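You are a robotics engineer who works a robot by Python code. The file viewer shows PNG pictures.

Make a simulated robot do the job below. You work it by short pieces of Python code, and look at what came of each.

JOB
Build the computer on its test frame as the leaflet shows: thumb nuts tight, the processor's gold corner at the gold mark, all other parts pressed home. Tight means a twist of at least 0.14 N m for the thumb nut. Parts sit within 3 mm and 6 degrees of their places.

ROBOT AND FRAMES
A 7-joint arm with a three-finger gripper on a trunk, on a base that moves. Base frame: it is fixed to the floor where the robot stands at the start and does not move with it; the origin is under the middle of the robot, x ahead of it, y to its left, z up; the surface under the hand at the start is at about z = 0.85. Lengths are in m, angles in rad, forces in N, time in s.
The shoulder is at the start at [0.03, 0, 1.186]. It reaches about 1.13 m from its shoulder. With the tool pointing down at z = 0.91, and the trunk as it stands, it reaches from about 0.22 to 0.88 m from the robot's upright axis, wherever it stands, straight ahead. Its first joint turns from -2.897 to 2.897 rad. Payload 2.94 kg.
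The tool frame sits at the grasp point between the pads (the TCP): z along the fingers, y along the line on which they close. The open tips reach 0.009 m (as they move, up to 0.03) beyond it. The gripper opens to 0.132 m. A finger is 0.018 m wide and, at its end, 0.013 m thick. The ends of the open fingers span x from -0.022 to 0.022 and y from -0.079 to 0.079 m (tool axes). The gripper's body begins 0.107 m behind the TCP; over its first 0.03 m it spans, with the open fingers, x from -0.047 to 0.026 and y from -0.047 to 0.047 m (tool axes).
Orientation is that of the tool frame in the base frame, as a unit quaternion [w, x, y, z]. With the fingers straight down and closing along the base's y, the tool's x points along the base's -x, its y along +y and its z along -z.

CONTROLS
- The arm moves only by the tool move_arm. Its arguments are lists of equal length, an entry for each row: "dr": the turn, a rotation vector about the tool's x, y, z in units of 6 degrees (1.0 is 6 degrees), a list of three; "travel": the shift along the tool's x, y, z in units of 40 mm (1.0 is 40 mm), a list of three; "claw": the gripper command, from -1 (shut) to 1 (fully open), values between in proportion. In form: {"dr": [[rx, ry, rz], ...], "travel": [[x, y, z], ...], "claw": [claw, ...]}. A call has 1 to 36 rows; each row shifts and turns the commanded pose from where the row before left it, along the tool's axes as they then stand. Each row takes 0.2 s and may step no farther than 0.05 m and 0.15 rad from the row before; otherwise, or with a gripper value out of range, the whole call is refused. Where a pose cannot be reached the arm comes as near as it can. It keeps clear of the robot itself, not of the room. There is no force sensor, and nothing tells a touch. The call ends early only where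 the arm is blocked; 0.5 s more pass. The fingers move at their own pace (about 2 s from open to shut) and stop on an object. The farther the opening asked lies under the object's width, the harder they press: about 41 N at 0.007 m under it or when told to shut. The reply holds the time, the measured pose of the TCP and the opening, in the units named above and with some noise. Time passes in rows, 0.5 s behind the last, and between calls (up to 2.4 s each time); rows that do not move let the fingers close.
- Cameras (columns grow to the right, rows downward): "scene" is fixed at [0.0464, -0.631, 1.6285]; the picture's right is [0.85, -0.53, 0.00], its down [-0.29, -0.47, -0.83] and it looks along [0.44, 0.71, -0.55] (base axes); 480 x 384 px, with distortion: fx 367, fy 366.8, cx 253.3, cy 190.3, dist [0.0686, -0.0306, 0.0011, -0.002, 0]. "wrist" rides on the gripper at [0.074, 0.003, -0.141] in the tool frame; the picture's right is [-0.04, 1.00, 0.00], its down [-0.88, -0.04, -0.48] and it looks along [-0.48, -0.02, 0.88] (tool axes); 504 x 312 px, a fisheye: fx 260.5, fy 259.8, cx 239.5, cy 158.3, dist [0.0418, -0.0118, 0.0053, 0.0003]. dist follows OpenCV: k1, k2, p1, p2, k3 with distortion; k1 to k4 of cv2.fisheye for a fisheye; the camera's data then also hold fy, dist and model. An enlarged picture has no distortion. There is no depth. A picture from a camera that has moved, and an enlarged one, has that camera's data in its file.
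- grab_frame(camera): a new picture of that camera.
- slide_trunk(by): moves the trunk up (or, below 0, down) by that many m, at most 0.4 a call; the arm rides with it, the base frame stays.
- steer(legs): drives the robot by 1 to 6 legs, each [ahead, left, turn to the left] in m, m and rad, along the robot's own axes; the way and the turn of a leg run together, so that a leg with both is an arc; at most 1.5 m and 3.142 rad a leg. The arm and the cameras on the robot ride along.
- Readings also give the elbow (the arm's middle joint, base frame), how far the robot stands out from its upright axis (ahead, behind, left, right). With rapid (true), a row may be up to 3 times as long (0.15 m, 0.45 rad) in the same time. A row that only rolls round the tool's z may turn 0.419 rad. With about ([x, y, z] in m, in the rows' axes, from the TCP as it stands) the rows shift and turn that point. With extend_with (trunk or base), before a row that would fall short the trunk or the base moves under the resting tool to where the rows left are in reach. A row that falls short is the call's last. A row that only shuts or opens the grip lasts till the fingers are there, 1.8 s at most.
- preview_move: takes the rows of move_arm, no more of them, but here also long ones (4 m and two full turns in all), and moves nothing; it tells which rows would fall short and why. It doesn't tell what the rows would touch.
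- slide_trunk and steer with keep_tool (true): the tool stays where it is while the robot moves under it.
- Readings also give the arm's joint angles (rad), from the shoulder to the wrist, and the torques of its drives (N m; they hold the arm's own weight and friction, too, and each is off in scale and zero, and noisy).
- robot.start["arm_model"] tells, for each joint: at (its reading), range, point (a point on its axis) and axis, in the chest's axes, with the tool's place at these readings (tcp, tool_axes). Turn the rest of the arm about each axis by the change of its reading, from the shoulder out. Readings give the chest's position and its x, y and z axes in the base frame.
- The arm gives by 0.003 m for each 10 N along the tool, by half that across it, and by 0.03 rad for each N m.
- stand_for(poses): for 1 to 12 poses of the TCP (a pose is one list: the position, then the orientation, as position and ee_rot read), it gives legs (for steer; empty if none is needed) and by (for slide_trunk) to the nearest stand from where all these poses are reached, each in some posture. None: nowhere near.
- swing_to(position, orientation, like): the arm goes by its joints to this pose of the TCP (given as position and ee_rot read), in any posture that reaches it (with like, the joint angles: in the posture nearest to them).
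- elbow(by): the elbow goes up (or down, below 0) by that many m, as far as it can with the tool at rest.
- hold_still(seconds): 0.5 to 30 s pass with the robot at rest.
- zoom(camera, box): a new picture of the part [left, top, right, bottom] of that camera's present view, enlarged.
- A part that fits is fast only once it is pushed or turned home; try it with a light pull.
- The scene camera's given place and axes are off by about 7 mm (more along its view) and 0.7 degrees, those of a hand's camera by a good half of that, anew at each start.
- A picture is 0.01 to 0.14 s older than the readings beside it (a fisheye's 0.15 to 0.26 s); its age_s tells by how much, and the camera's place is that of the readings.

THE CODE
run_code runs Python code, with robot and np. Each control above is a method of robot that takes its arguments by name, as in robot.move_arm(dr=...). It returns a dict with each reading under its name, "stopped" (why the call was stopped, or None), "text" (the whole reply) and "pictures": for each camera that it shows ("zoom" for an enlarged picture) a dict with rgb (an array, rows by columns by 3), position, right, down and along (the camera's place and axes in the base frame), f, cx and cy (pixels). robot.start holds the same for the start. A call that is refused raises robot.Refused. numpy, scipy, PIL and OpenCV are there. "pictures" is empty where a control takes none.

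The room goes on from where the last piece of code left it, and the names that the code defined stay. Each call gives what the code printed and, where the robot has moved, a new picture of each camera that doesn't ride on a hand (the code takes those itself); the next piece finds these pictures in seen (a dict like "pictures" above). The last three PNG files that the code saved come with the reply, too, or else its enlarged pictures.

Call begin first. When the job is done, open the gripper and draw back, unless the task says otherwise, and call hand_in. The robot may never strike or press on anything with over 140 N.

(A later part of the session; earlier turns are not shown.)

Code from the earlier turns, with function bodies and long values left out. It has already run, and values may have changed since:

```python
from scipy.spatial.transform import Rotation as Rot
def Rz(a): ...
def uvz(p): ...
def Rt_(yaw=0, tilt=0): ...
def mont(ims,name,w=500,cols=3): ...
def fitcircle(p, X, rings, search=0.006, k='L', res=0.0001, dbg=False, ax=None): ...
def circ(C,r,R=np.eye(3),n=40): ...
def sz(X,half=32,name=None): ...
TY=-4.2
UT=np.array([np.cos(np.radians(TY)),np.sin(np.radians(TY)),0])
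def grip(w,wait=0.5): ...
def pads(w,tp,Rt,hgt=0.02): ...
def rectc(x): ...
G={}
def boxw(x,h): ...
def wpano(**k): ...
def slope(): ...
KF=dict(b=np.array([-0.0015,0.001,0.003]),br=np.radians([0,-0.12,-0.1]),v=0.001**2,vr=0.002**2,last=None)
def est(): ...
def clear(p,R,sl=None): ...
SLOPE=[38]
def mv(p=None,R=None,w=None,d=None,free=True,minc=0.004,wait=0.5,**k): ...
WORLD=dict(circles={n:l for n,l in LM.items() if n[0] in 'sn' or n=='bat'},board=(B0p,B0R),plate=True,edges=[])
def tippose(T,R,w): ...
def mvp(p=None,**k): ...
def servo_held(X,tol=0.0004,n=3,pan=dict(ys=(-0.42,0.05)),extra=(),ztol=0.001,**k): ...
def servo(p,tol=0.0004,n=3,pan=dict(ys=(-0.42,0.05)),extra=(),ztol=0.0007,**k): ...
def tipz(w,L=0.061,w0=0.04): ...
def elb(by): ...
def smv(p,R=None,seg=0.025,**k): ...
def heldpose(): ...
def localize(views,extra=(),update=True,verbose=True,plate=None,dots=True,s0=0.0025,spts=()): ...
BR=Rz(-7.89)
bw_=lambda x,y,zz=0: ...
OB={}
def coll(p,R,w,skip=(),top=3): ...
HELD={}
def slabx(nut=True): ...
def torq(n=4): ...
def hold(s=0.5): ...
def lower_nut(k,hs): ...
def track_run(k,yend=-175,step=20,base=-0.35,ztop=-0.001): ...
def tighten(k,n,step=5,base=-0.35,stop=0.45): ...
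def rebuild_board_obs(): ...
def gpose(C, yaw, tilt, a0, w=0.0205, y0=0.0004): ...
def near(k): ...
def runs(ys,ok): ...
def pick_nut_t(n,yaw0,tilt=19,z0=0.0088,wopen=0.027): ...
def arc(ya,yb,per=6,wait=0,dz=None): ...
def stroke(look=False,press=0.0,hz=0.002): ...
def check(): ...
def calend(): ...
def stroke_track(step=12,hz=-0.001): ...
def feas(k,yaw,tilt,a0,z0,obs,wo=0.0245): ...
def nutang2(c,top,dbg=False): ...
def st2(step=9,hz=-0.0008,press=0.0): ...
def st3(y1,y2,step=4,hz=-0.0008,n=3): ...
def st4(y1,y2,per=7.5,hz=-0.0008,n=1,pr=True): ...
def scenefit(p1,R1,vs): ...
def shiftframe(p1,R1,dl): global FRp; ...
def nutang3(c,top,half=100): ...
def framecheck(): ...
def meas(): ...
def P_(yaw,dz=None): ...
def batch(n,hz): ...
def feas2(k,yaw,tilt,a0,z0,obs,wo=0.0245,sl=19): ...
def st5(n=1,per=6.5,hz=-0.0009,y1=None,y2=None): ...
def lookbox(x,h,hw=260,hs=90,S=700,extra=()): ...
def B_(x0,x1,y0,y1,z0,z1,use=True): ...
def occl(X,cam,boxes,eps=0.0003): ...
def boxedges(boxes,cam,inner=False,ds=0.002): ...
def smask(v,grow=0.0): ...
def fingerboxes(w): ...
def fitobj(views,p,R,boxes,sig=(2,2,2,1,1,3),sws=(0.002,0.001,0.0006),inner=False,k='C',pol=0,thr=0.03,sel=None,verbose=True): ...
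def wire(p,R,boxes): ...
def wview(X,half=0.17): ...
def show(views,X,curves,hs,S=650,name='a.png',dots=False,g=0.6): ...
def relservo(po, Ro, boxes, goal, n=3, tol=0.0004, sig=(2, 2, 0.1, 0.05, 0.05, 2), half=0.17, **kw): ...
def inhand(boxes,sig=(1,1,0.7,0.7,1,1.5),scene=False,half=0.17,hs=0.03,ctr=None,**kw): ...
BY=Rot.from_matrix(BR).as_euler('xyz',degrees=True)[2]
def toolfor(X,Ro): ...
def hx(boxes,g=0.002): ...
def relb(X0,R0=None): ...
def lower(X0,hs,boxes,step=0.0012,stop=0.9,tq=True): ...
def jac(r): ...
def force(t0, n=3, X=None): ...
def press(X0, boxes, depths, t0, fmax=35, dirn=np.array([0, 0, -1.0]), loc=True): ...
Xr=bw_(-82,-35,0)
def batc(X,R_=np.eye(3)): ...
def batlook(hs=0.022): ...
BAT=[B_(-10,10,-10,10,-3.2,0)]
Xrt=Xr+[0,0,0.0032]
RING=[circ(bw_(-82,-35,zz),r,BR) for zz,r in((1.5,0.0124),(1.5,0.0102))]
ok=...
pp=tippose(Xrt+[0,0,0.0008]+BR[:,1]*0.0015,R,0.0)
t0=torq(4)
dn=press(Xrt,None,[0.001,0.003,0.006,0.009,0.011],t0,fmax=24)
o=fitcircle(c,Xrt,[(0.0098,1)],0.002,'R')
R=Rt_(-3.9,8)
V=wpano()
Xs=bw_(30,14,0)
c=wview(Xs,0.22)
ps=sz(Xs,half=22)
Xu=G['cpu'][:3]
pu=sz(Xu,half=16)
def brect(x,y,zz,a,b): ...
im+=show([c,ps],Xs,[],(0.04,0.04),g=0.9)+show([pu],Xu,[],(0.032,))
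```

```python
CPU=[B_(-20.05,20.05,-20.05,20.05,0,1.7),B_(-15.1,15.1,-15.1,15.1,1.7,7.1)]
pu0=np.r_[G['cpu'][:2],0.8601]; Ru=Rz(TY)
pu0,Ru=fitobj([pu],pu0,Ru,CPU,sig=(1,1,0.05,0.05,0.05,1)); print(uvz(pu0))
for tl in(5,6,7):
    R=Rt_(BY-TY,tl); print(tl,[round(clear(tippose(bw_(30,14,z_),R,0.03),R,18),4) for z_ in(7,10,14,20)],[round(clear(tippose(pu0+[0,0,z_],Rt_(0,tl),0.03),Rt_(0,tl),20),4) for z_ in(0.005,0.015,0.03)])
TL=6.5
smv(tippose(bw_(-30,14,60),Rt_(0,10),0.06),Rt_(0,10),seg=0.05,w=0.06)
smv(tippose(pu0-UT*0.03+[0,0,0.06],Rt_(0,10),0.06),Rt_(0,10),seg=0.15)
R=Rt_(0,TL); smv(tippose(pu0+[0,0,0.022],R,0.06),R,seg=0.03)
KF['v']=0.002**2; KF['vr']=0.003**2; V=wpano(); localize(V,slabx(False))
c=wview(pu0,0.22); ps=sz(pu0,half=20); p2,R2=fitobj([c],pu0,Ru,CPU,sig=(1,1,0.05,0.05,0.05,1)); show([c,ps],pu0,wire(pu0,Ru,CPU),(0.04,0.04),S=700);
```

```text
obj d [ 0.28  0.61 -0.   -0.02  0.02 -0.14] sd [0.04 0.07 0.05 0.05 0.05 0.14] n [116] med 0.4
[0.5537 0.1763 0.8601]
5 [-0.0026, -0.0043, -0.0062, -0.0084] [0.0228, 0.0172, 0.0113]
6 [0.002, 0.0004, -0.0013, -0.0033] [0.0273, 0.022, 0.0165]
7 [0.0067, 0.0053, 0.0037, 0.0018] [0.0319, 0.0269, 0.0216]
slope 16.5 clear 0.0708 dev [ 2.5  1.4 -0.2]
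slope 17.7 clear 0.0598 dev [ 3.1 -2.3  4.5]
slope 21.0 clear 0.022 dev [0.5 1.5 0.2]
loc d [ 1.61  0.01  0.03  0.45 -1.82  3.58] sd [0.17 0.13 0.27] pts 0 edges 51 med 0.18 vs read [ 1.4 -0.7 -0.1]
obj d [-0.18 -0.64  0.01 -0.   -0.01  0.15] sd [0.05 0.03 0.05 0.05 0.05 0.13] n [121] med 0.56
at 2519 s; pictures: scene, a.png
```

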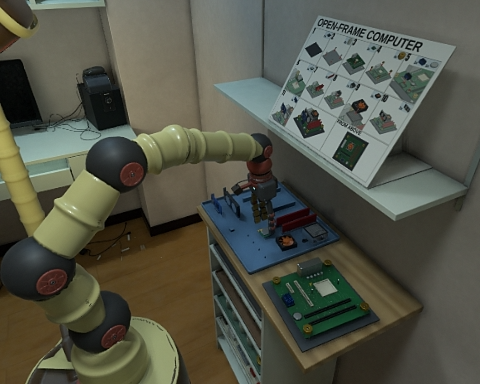

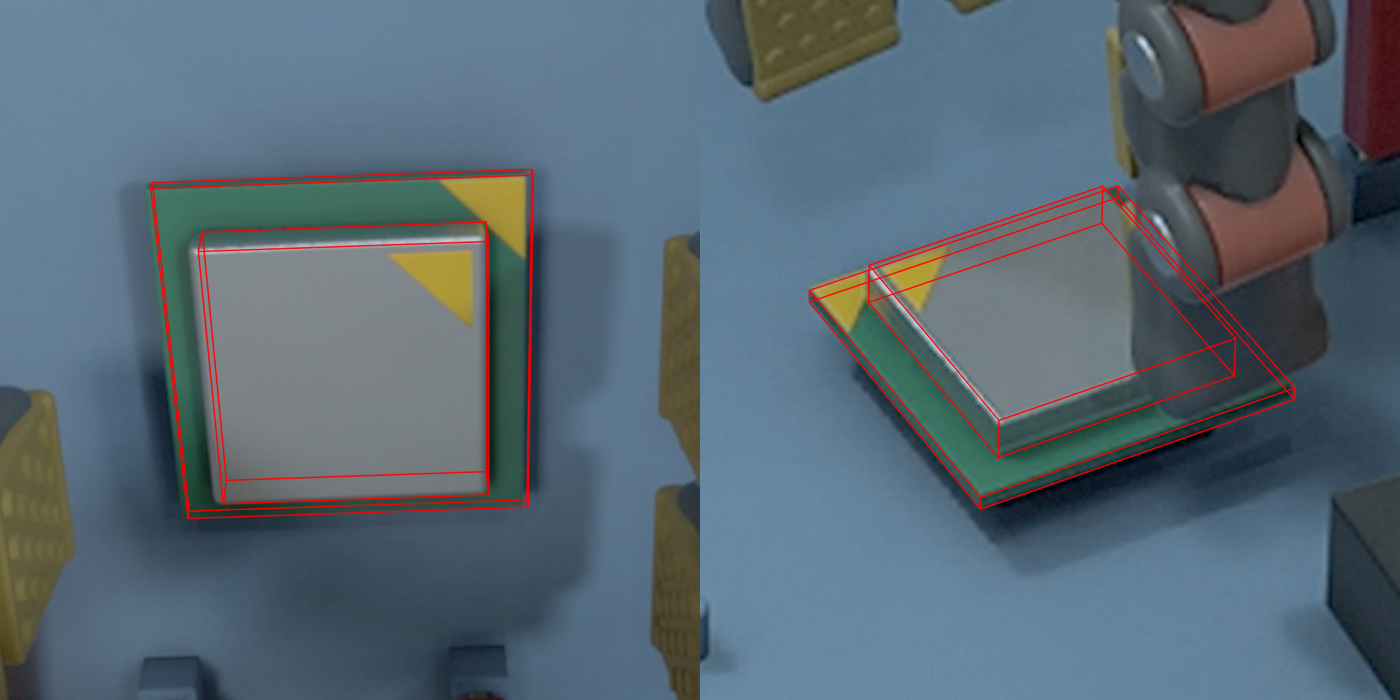

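```python
pu0=np.r_[p2[:2],0.8603]; Ru=Rz(TY); TL=7; R=Rt_(0,TL)
pg=tippose(pu0+[0,0,0.0017+0.0036],R,0.030); print(coll(pg,R,0.038,top=4),coll(pg,R,0.0305,top=3))
mv(pg+[0,0,0.006],R,w=0.038,step=0.004); grip(0.038,0.5); V=servo(pg+[0,0,0.006],n=2,pan={},extra=slabx(False),ztol=0.002)
mvp(pg+[0,0,0.0003],step=0.002); V=servo(pg+[0,0,0.0003],n=2,pan={},extra=slabx(False),ztol=0.0004)
c=wview(pu0,0.22); ps=sz(pu0,half=20); p2,R2=fitobj([c],pu0,Ru,CPU,sig=(1,1,0.05,0.05,0.05,1)); tp,Rt=est(); show([c,ps],pu0,wire(pu0,Ru,CPU)+pads(0.038,tp,Rt),(0.036,0.036),S=750);
```

```text
[(0.4, 'cpu'), (3.5, 'ihs'), (8.9, 'trayfloor'), (10.8, 'fan')] [(-0.3, 'ihs'), (0.6, 'cpu'), (9.1, 'trayfloor')]
loc d [-0.84 -0.09  0.9  -1.33  0.17  0.82] sd [0.17 0.13 0.23] pts 0 edges 39 med 0.15 vs read [ 0.2 -1.2  0.3]
   err [ 1.14 -0.23 -1.08]
loc d [ 0.23 -0.09  0.43 -0.35  0.08  0.61] sd [0.16 0.11 0.2 ] pts 0 edges 40 med 0.09 vs read [0.1 0.6 0.4]
   err [-0.08  0.16 -0.6 ]
loc d [-0.77  0.   -0.32 -0.26  0.36  0.22] sd [0.16 0.12 0.2 ] pts 0 edges 37 med 0.14 vs read [-0.7 -1.   0.5]
   err [ 0.78 -0.19  0.48]
loc d [ 0.44 -0.04 -0.13  0.05  0.18 -0.05] sd [0.16 0.12 0.2 ] pts 0 edges 37 med 0.11 vs read [-0.4  0.5  0.2]
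   err [-0.44  0.08  0.25]
obj d [-0.11 -0.06  0.03 -0.   -0.    0.43] sd [0.05 0.06 0.05 0.05 0.05 0.16] n [95] med 0.81
at 2526 s; pictures: scene, a.png
```

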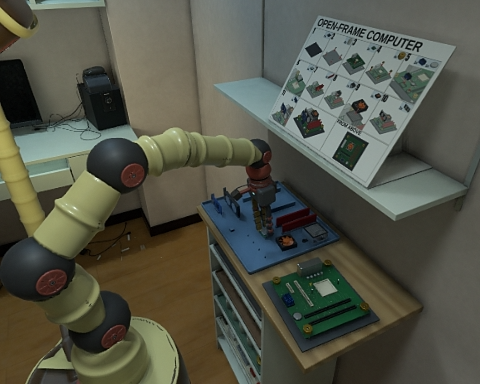

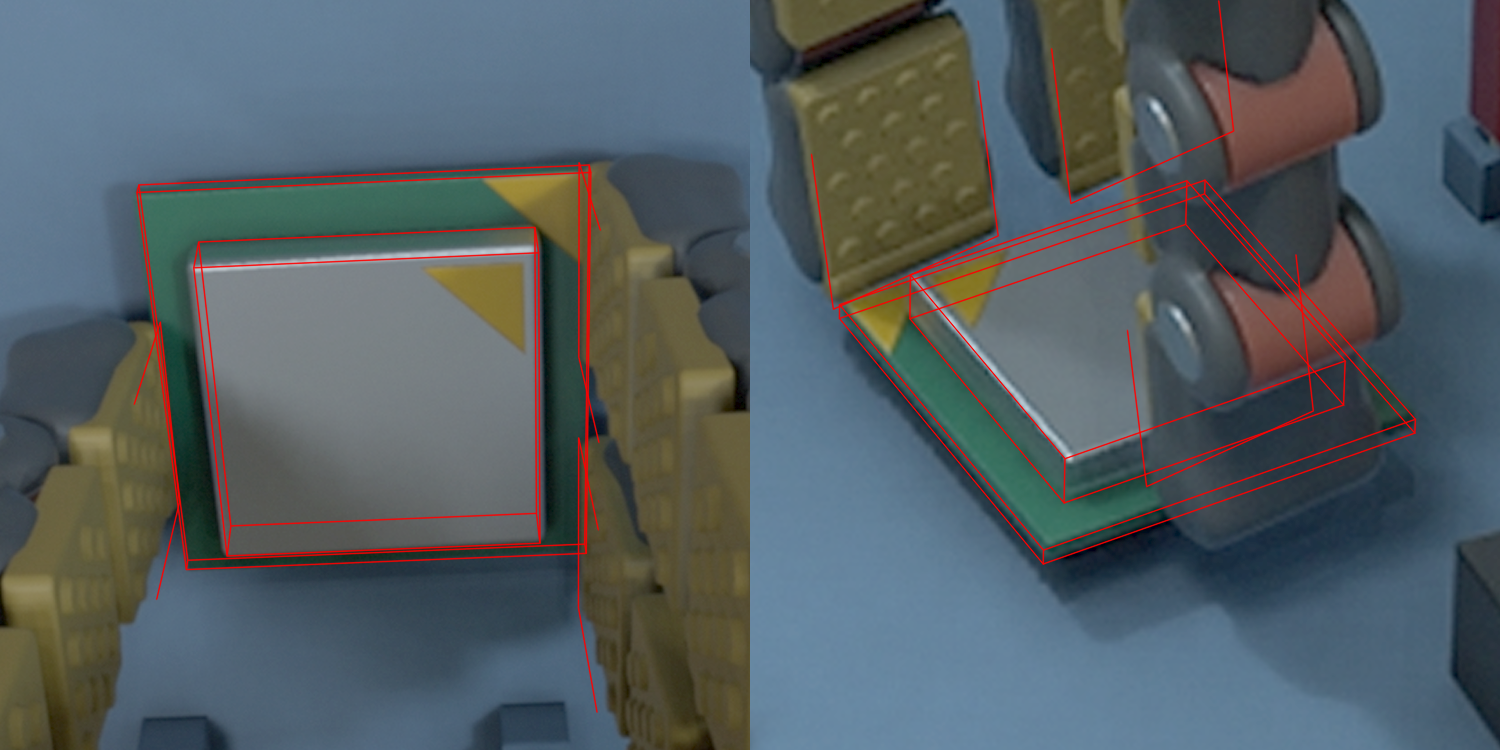

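```python
CPU=[B_(-20.05,20.05,-20.05,20.05,0,1.7),B_(-15.45,15.45,-15.45,15.45,1.7,6.9)]
tp,Rt=est(); HELD.update(p=Rt.T@(pu0-tp),R=Rt.T@Ru)
print(grip(0.0,1.2))
i0=inhand(CPU,sig=(1,1,0.3,0.5,1,1),scene=True,half=0.22,hs=0.034,sws=(0.001,0.0006))
mvp(d=[0,0,0.003],step=0.001); hold(2)
i1=inhand(CPU,sig=(1,1,0.3,0.5,1,1),scene=True,half=0.22,hs=0.034,sws=(0.001,0.0006)); mont(i0+i1,'a.png',w=600,cols=2)
```

```text
0.0344
obj d [ 0.38 -0.52  0.22 -1.07  2.72  1.  ] sd [0.09 0.08 0.15 0.35 0.22 0.26] n [63, 43] med 0.94
held [ 0.67 -0.38 35.58] world rpy [-1.05  2.73 -3.22] open 0.0344
obj d [ 0.36 -0.91  0.46 -0.4   2.35  0.56] sd [0.08 0.05 0.12 0.31 0.18 0.19] n [98, 48] med 0.67
held [ 0.21 -1.28 35.18] world rpy [-1.43  5.12 -2.71] open 0.0344
at 2531 s; pictures: scene, a.png
```

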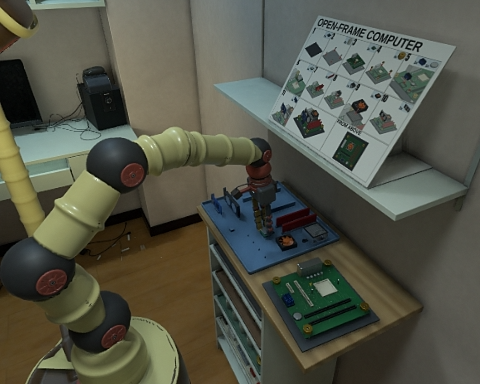

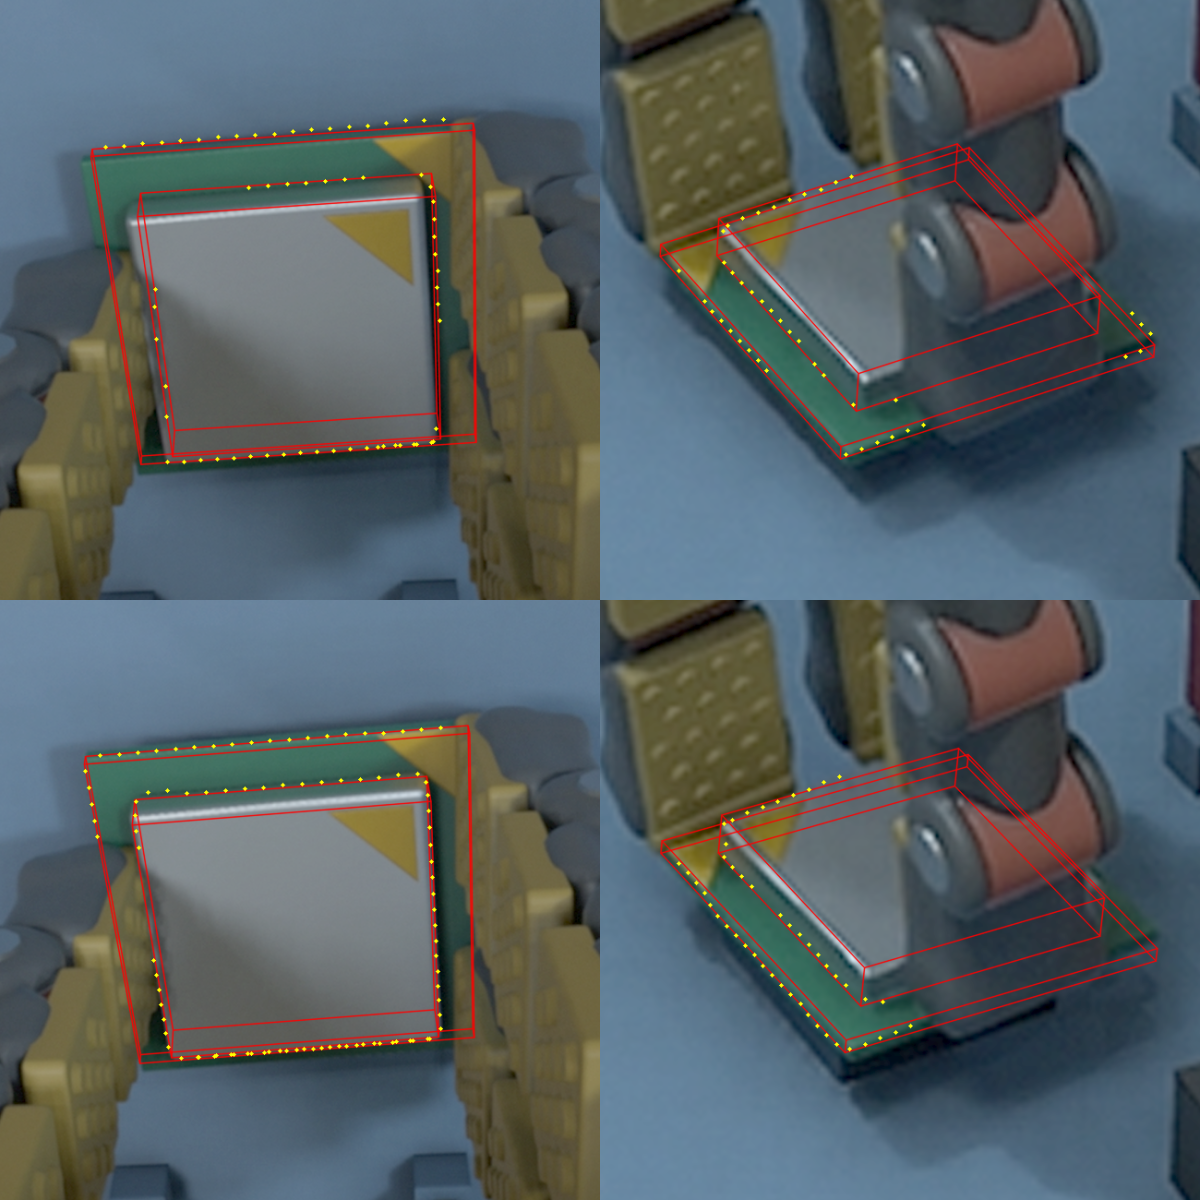

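```python
mvp(d=[0,0,-0.003],step=0.001,free=False); grip(0.042,1.0); HELD.clear()
mvp(d=[0,0,0.004],step=0.002)
WORLD['edges']=[f for f in WORLD['edges'] if f.nm!='cpu']
V=wpano(); localize(V,slabx(False))
c=wview(pu0,0.22); ps=sz(pu0,half=20); p2,R2=fitobj([c,ps],pu0,Ru,CPU,sig=(2,2,0.5,0.05,0.05,2)); print(uvz(p2),Rot.from_matrix(R2).as_euler('xyz',degrees=True)); tp,Rt=est(); show([c,ps],pu0,wire(p2,R2,CPU)+pads(0.042,tp,Rt),(0.036,0.036),S=750,dots=True);
```

```text
loc d [-0.23  0.1   0.35 -0.64  0.37  0.9 ] sd [0.58 0.13 0.23] pts 0 edges 32 med 0.22 vs read [-0.2 -0.7  0.9]
obj d [ 0.78 -0.76  0.44 -0.02  0.    3.13] sd [0.06 0.02 0.09 0.05 0.05 0.11] n [125, 52] med 0.44
[0.5543 0.1749 0.8607] [-0.0169  0.0047 -1.0741]
at 2536 s; pictures: scene, a.png
```

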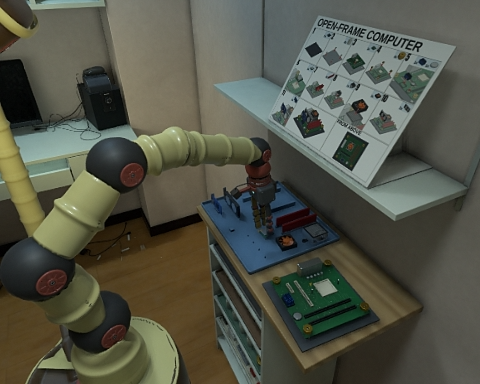

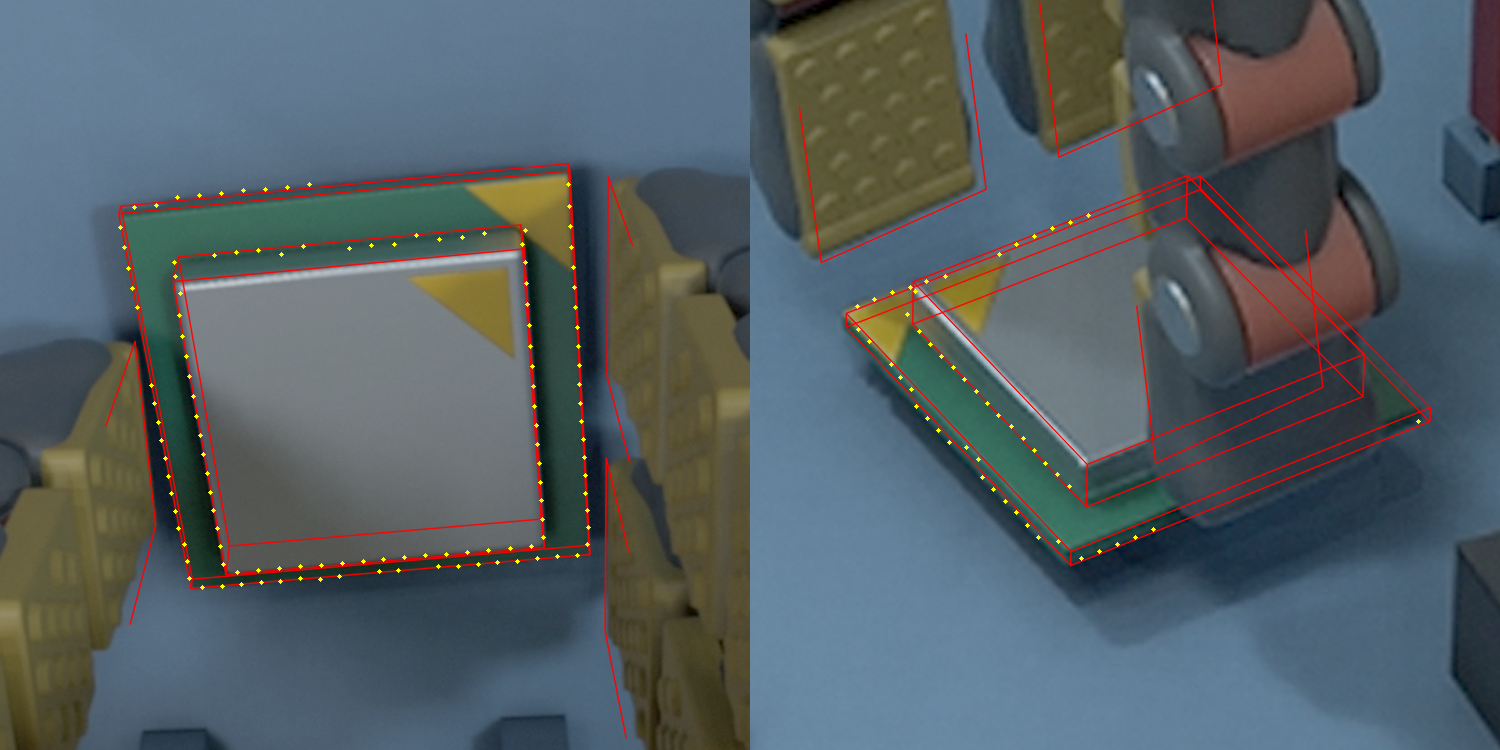

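```python
pu0,Ru=p2.copy(),Rz(-1.07); TL=6.5; R=Rt_(-1.07-TY,TL)
pg=tippose(pu0+[0,0,0.0017+0.0036]-R[:,1]*0.0003,R,0.030)
mv(pg+[0,0,0.004],R,w=0.0355,step=0.002); grip(0.0355,0.8); V=wpano(); localize(V,slabx(False))
c=relservo(pu0,Ru,CPU,pg+[0,0,0.003],n=2,half=0.22,sig=(1,1,0.05,0.05,0.05,1))
mvp(pg,step=0.001); V=wpano(); localize(V,slabx(False)); c=relservo(pu0,Ru,CPU,pg,n=2,half=0.22,tol=0.0006,sig=(1,1,0.05,0.05,0.05,1))
ps=sz(pu0,half=20); tp,Rt=est(); i0=show([c,ps],pu0,wire(pu0,Ru,CPU)+pads(0.0355,tp,Rt),(0.034,0.034))
HELD.update(p=Rt.T@(pu0-tp),R=Rt.T@Ru); print(grip(0.0,1.2))
i1=inhand(CPU,sig=(1,1,0.2,0.3,0.3,1),scene=False,half=0.22,hs=0.034,sws=(0.001,0.0006)); mont(i0+i1,'a.png',w=560,cols=3)
```

```text
loc d [ 0.05 -0.37 -0.03  0.52 -0.49 -1.4 ] sd [0.3  0.13 0.21] pts 0 edges 32 med 0.23 vs read [0.8 0.2 0.7]
   rel err [ 0.75  0.54 -0.52] dyaw -0.13 z vs read 0.7
   rel err [-0.21  0.49  0.12] dyaw -0.11 z vs read 0.6
loc d [ 0.34  0.21  0.36  0.08 -0.32 -0.17] sd [0.3  0.12 0.21] pts 0 edges 29 med 0.09 vs read [-0.7  0.5 -0.7]
   rel err [-0.4  -0.17 -0.72] dyaw -0.08 z vs read -0.7
0.0307
obj d [ 0.26  0.12 -0.56 -0.03  1.46 -0.1 ] sd [0.1  0.09 0.19 0.28 0.2  0.24] n [74] med 0.74
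held [ 0.88  0.14 37.02] world rpy [-0.03  1.46 -1.17] open 0.0307
at 2543 s; pictures: scene, a.png
```

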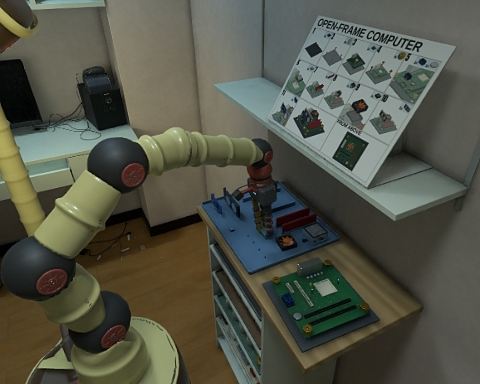

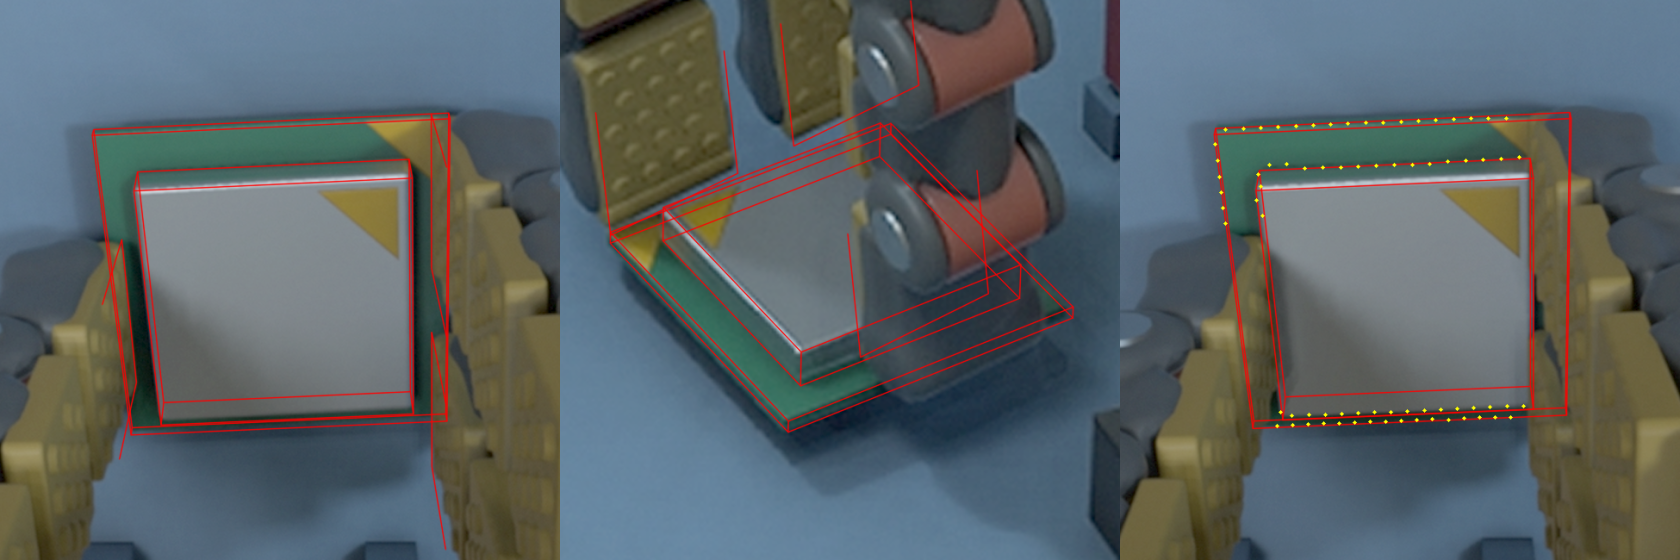

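```python
HELD.update(p=Rt.T@(pu0-tp),R=Rt.T@Ru); print(HELD['p'])
SG=(1,1,0.05,0.05,0.05,1)
i0=inhand(CPU,sig=SG,half=0.22,hs=0.034,sws=(0.001,0.0006))
mvp(d=[0,0,0.003],step=0.001); hold(2)
i1=inhand(CPU,sig=SG,half=0.22,hs=0.034,sws=(0.001,0.0006))
mvp(d=[0,0,0.006],step=0.002); hold(2)
i2=inhand(CPU,sig=SG,half=0.22,hs=0.034,sws=(0.001,0.0006)); ps=sz(heldpose()[0],half=20); i3=show([ps],heldpose()[0],wire(*heldpose(),CPU),(0.034,))
mont(i0+i2+i3,'a.png',w=560,cols=3)
```

```text
[0.0011 0.     0.0364]
obj d [-0.63  0.17  0.01 -0.   -0.01 -0.12] sd [0.04 0.08 0.05 0.05 0.05 0.2 ] n [66] med 0.3
held [ 1.7   0.19 36.35] world rpy [-0.   -0.01 -1.19] open 0.0307
obj d [-0.08  0.02  0.   -0.   -0.01  0.13] sd [0.04 0.08 0.05 0.05 0.05 0.22] n [67] med 0.3
held [ 1.78  0.2  36.34] world rpy [ 0.02 -0.   -1.07] open 0.0307
obj d [ 0.98 -0.39  0.   -0.    0.    0.29] sd [0.24 0.31 0.05 0.05 0.05 0.92] n [5] med 0.21
held [ 0.81 -0.19 36.45] world rpy [ 0.04  0.01 -0.79] open 0.0
at 2550 s; pictures: scene, a.png
```

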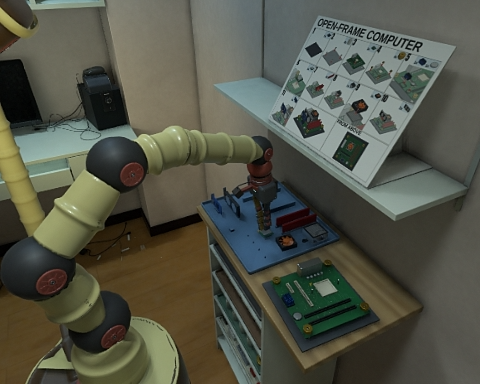

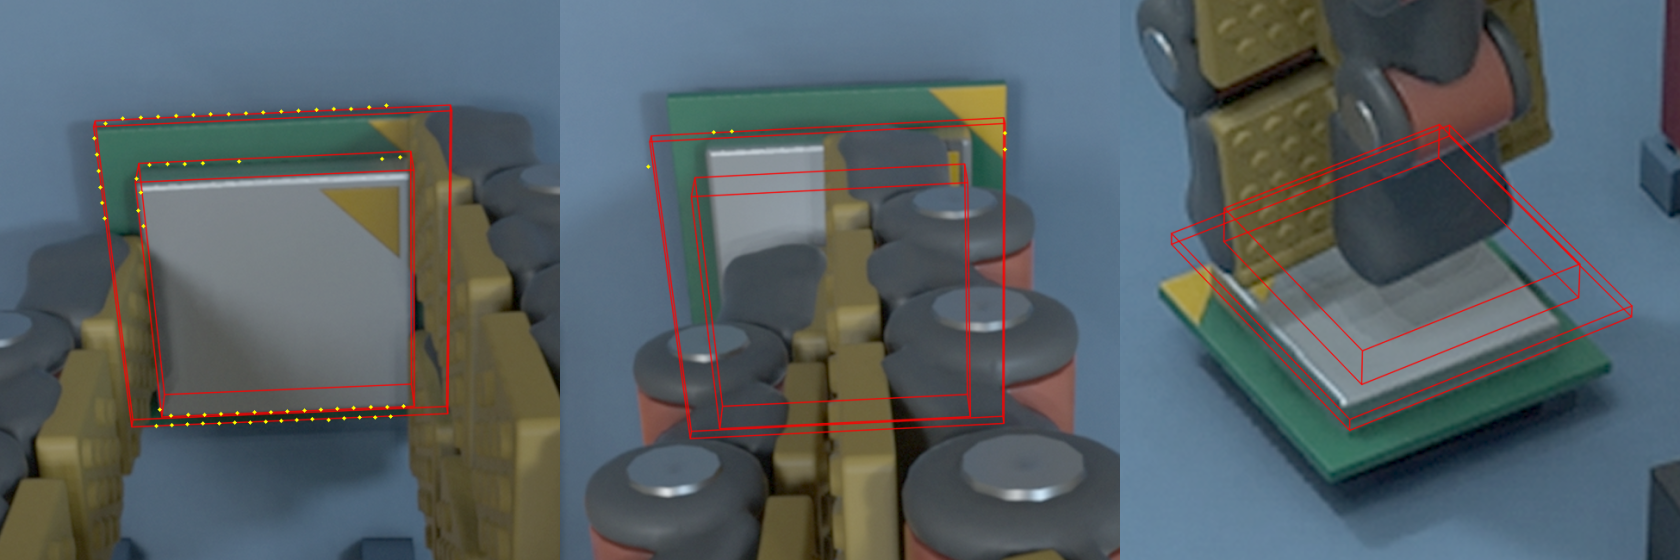

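```python
HELD.clear(); mvp(d=[0,0,0.003],step=0.002); grip(0.05,0.8)
V=wpano(); localize(V,slabx(False))
c=wview(pu0,0.22); ps=sz(pu0,half=20); p2,R2=fitobj([c,ps],pu0,Rz(-3),CPU,sig=(2,2,0.5,0.05,0.05,3),sws=(0.003,0.0015,0.001,0.0006)); print(uvz(p2),Rot.from_matrix(R2).as_euler('xyz',degrees=True)); tp,Rt=est(); show([c,ps],pu0,wire(p2,R2,CPU)+pads(0.05,tp,Rt),(0.036,0.036),S=750,dots=True);
```

```text
loc d [-0.58  0.01  0.35 -0.8   0.64  0.78] sd [0.38 0.13 0.2 ] pts 0 edges 36 med 0.25 vs read [-1.2 -1.   0.6]
obj d [-1.35  0.91  0.15 -0.02 -0.    1.23] sd [0.04 0.02 0.07 0.05 0.05 0.11] n [120, 67] med 0.41
[0.5529 0.1758 0.8609] [-0.019  -0.002  -1.7723]
at 2554 s; pictures: scene, a.png
```

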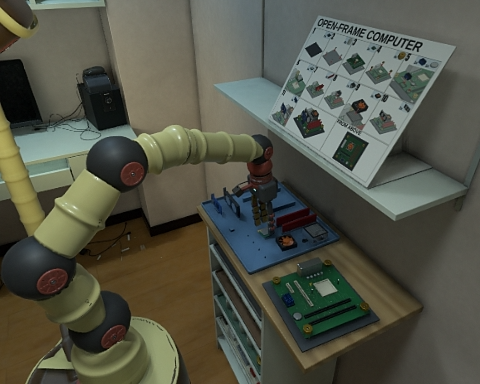

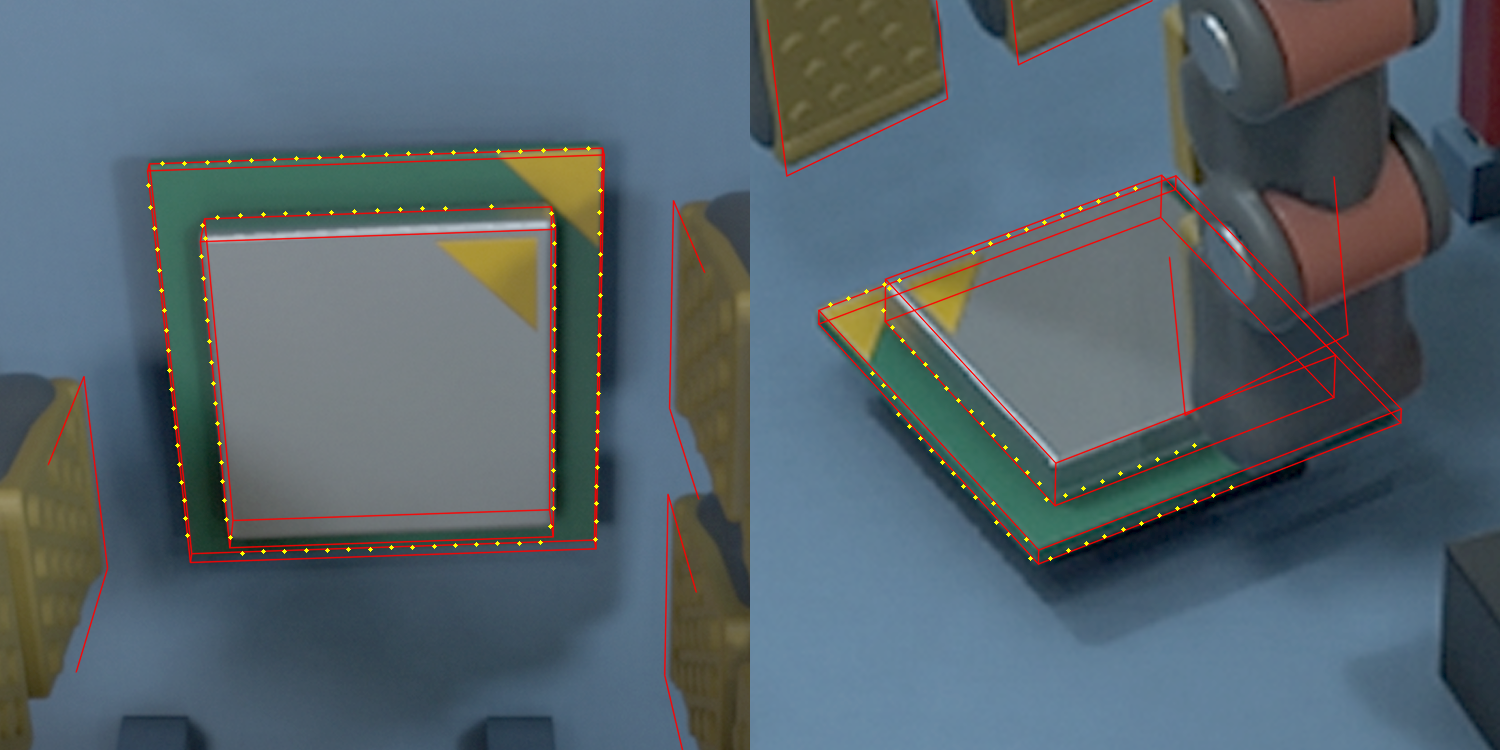

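```python
CPT=[B_(-20.0,20.0,-20.0,20.0,1.3,1.7),B_(-15.25,15.25,-15.25,15.25,6.3,6.9)]
def selT(X,T,N): return (np.abs(T[:,2])<0.5)&~((X[:,2]>0.005)&(X[:,0]<-0.0149))&~((X[:,2]>0.005)&(X[:,1]<-0.0149))
p3,R3=fitobj([c],p2-UT*0.0008,R2,CPT,sig=(1,1,0.05,0.05,0.05,1),sws=(0.0006,0.0004),sel=selT); print(uvz(p3))
p4,R4=fitobj([c,ps],p3,R3,CPT,sig=(1,1,1,0.05,0.05,1),sws=(0.0008,0.0005,0.0004),sel=selT); print(uvz(p4),Rot.from_matrix(R4).as_euler('xyz',degrees=True))
show([c,ps],pu0,wire(p4,R4,CPT),(0.028,0.03),S=800,dots=True);
```

```text
obj d [ 0.1   0.01 -0.03 -0.01  0.03  0.14] sd [0.05 0.03 0.05 0.05 0.05 0.13] n [107] med 0.48
[0.5522 0.1758 0.8609]
obj d [-0.02  0.02 -0.07 -0.03  0.02 -0.3 ] sd [0.06 0.03 0.08 0.05 0.05 0.13] n [107, 40] med 0.61
[0.5522 0.1758 0.8608] [-0.0633  0.048  -1.9353]
at 2554 s; pictures: a.png
```

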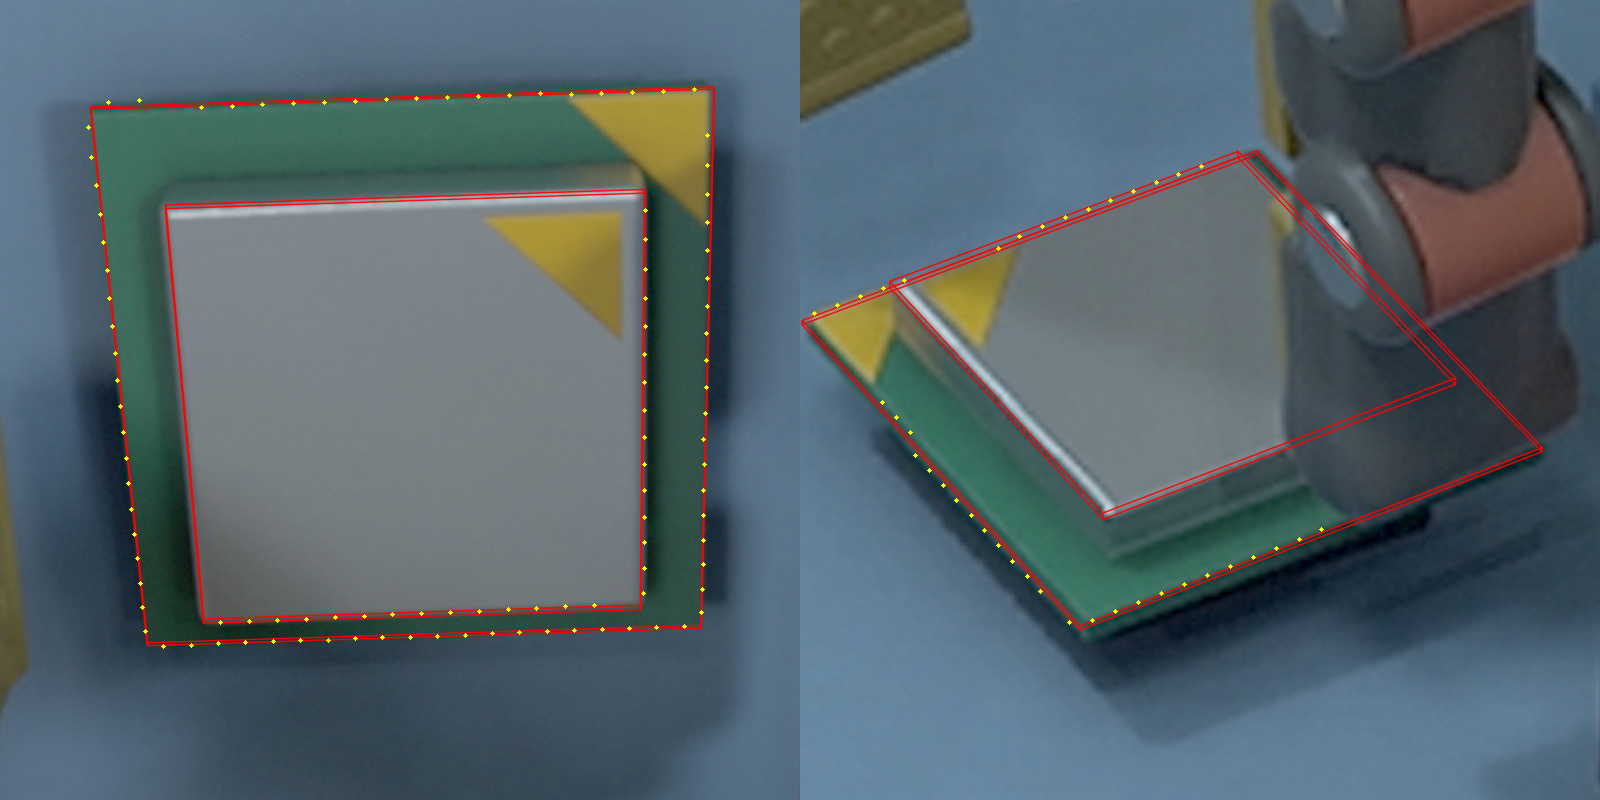

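```python
pu0,Ru=p4.copy(),Rz(-1.9); TL=3; R=Rt_(-1.9-TY,TL)
if slope()>20: elb(-0.03)
pg=tippose(pu0+[0,0,0.0017+0.0018]-R[:,1]*0.0003+Ru@np.array([-0.003,0,0]),R,0.0307); print(clear(pg,R,22),clear(pg+[0,0,0.006],R,22))
KW=dict(half=0.22,sig=(1,1,0.05,0.05,0.05,1),sel=selT,sws=(0.001,0.0005))
mv(pg+[0,0,0.006],R,w=0.036,step=0.002); grip(0.036,0.8); V=wpano(); localize(V,slabx(False))
c=relservo(pu0,Ru,CPT,pg+[0,0,0.003],n=2,**KW)
mvp(pg+[0,0,0.0003],step=0.001)
for i in range(3):
    V=wpano(); localize(V,slabx(False)); c=relservo(pu0,Ru,CPT,pg,n=1,**KW); e=pg-est()[0]
    if abs(e[2])<0.0003 and np.linalg.norm(e[:2])<0.0009: break
    if i<2: mvp(est()[0]+e*0.8)
ps=sz(pu0,half=20); tp,Rt=est(); i0=show([c,ps],pu0,wire(pu0,Ru,CPT)+pads(0.036,tp,Rt),(0.034,0.034),S=750)
```

```text
slope 18.1 [-0.258, -0.37, 1.189, 1.063, -0.031, 1.15, 0.293] None
0.018233920535529864 0.014471636458495779
loc d [-0.15 -0.65  1.2  -0.4  -0.39  0.05] sd [0.58 0.13 0.24] pts 0 edges 28 med 0.15 vs read [-0.5 -0.1  0.5]
   rel err [-0.06  1.31 -4.85] dyaw -0.12 z vs read 0.5
   rel err [ 0.12  0.7  -0.65] dyaw -0.44 z vs read 0.2
loc d [ 0.04  0.36  0.2   0.04 -0.16  0.12] sd [0.58 0.13 0.23] pts 0 edges 25 med 0.08 vs read [0.  0.4 0.3]
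   rel err [-0.05 -0.17 -0.48] dyaw -0.4 z vs read 0.3
loc d [ 0.02  0.32  0.32 -0.03 -0.17  0.14] sd [0.58 0.13 0.23] pts 0 edges 25 med 0.04 vs read [-0.1  0.4  0.2]
   rel err [-0.16 -0.23 -0.42] dyaw -0.43 z vs read 0.2
loc d [ 0.02  0.3   0.31 -0.03 -0.16  0.12] sd [0.58 0.13 0.23] pts 0 edges 25 med 0.04 vs read [0.  0.4 0.2]
   rel err [-0.14 -0.24 -0.4 ] dyaw -0.44 z vs read 0.2
at 2563 s; pictures: scene, a.png
```

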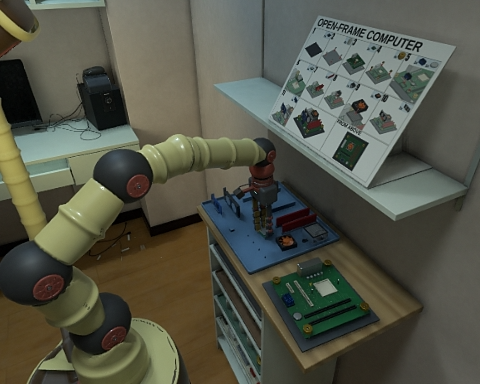

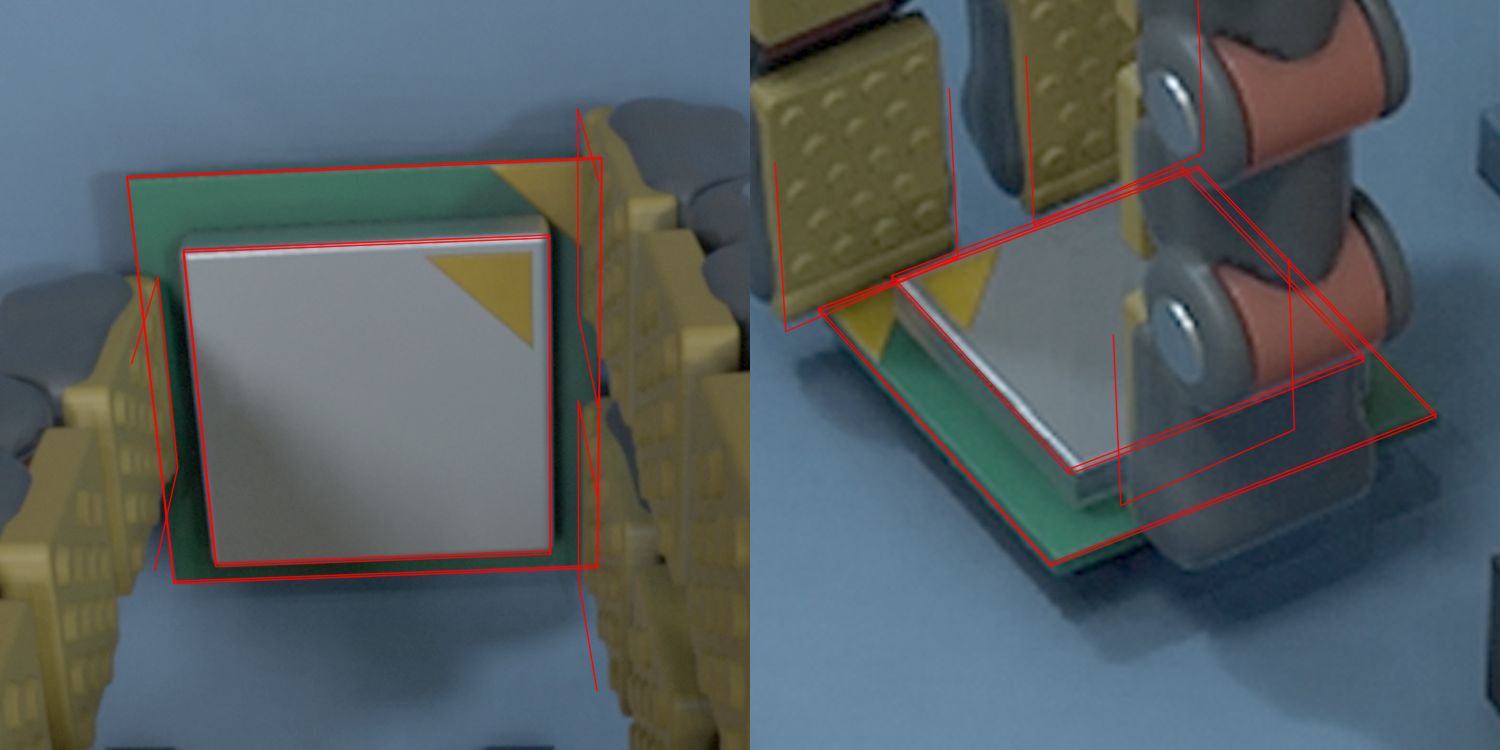

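```python
t0=torq(3); mvp(d=[0,0,-0.0007],step=0.0005,free=False); print(force(t0).round(1))
V=wpano(); localize(V,slabx(False)); c=relservo(pu0,Ru,CPT,pg,n=1,**KW)
ps=sz(pu0,half=20); tp,Rt=est(); i0=show([c,ps],pu0,wire(pu0,Ru,CPT)+pads(0.036,tp,Rt),(0.034,0.034),S=750)
```

```text
[-0.1  0.2  0.3]
loc d [ 0.05  0.63  0.14  0.01 -0.11  0.2 ] sd [0.58 0.13 0.23] pts 0 edges 25 med 0.08 vs read [ 0.5 -0.7  1.9]
   rel err [ 0.33 -0.79  0.16] dyaw -0.74 z vs read 1.9
at 2567 s; pictures: scene, a.png
```

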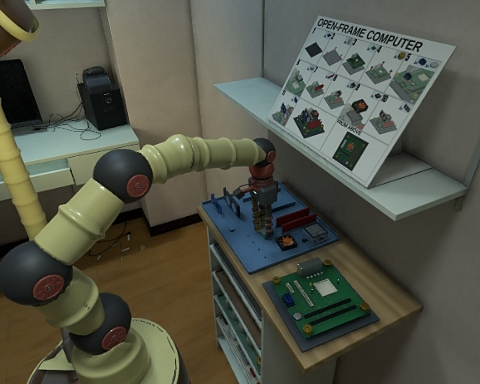

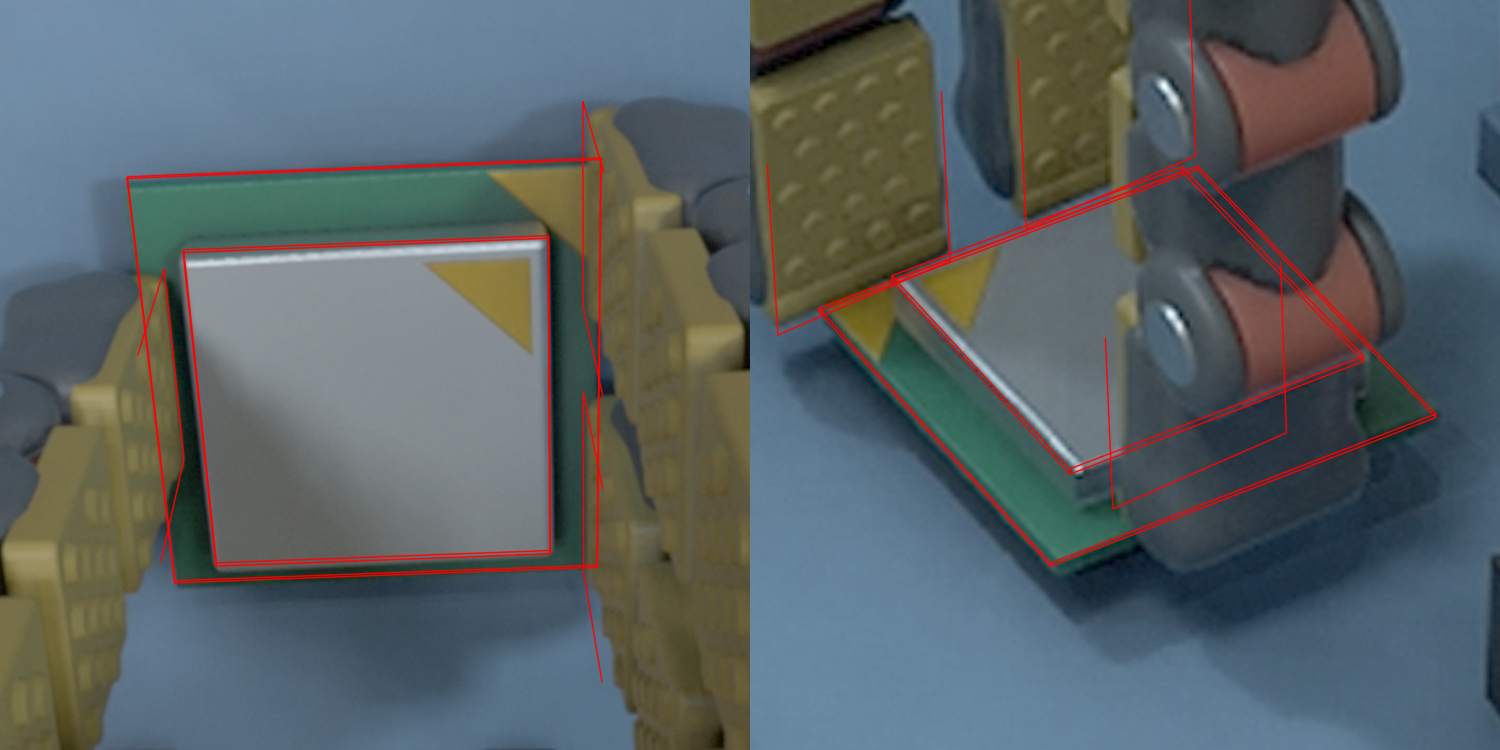

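```python
HELD.update(p=Rt.T@(pu0-tp),R=Rt.T@Ru); print(grip(0.0,1.2))
KI=dict(sig=SG,half=0.22,hs=0.034,sws=(0.001,0.0005),sel=selT)
i0=inhand(CPT,**KI); i0=inhand(CPT,**KI)
mvp(d=[0,0,0.002],step=0.001)
for i in range(3): hold(3); i1=inhand(CPT,**KI)
mvp(d=[0,0,0.002],step=0.001); hold(3); i1=inhand(CPT,**KI)
ps=sz(heldpose()[0],half=20); i3=show([ps],heldpose()[0],wire(*heldpose(),CPT),(0.034,))
mont(i0+i1+i3,'a.png',w=560,cols=3)
```

```text
0.0308
obj d [ 0.24  0.42  0.02 -0.   -0.03 -0.13] sd [0.05 0.13 0.05 0.05 0.05 0.23] n [51] med 0.58
held [-3.23 -0.04 34.04] world rpy [-0.   -0.03 -2.03] open 0.0308
obj d [ 0.    0.03  0.02 -0.   -0.03  0.05] sd [0.05 0.13 0.05 0.05 0.05 0.23] n [51] med 0.53
held [-3.23 -0.   34.01] world rpy [-0.   -0.06 -1.98] open 0.0308
obj d [-0.    0.01  0.02 -0.   -0.03  0.02] sd [0.05 0.13 0.05 0.05 0.05 0.23] n [51] med 0.53
held [-3.23  0.01 33.99] world rpy [-0.01 -0.07 -1.98] open 0.0308
obj d [-0.01 -0.02  0.02 -0.   -0.03 -0.01] sd [0.05 0.13 0.05 0.05 0.05 0.23] n [51] med 0.5
held [-3.22 -0.   33.97] world rpy [-0.01 -0.1  -1.99] open 0.0308
obj d [-0.01  0.05  0.02 -0.   -0.03  0.06] sd [0.04 0.12 0.05 0.05 0.05 0.22] n [52] med 0.46
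held [-3.21  0.04 33.95] world rpy [-0.01 -0.13 -1.94] open 0.0308
obj d [-0.01  0.01  0.02 -0.   -0.03  0.  ] sd [0.04 0.12 0.05 0.05 0.05 0.22] n [52] med 0.45
held [-3.2   0.05 33.92] world rpy [-0.01 -0.19 -1.95] open 0.0308
at 2583 s; pictures: scene, a.png
```

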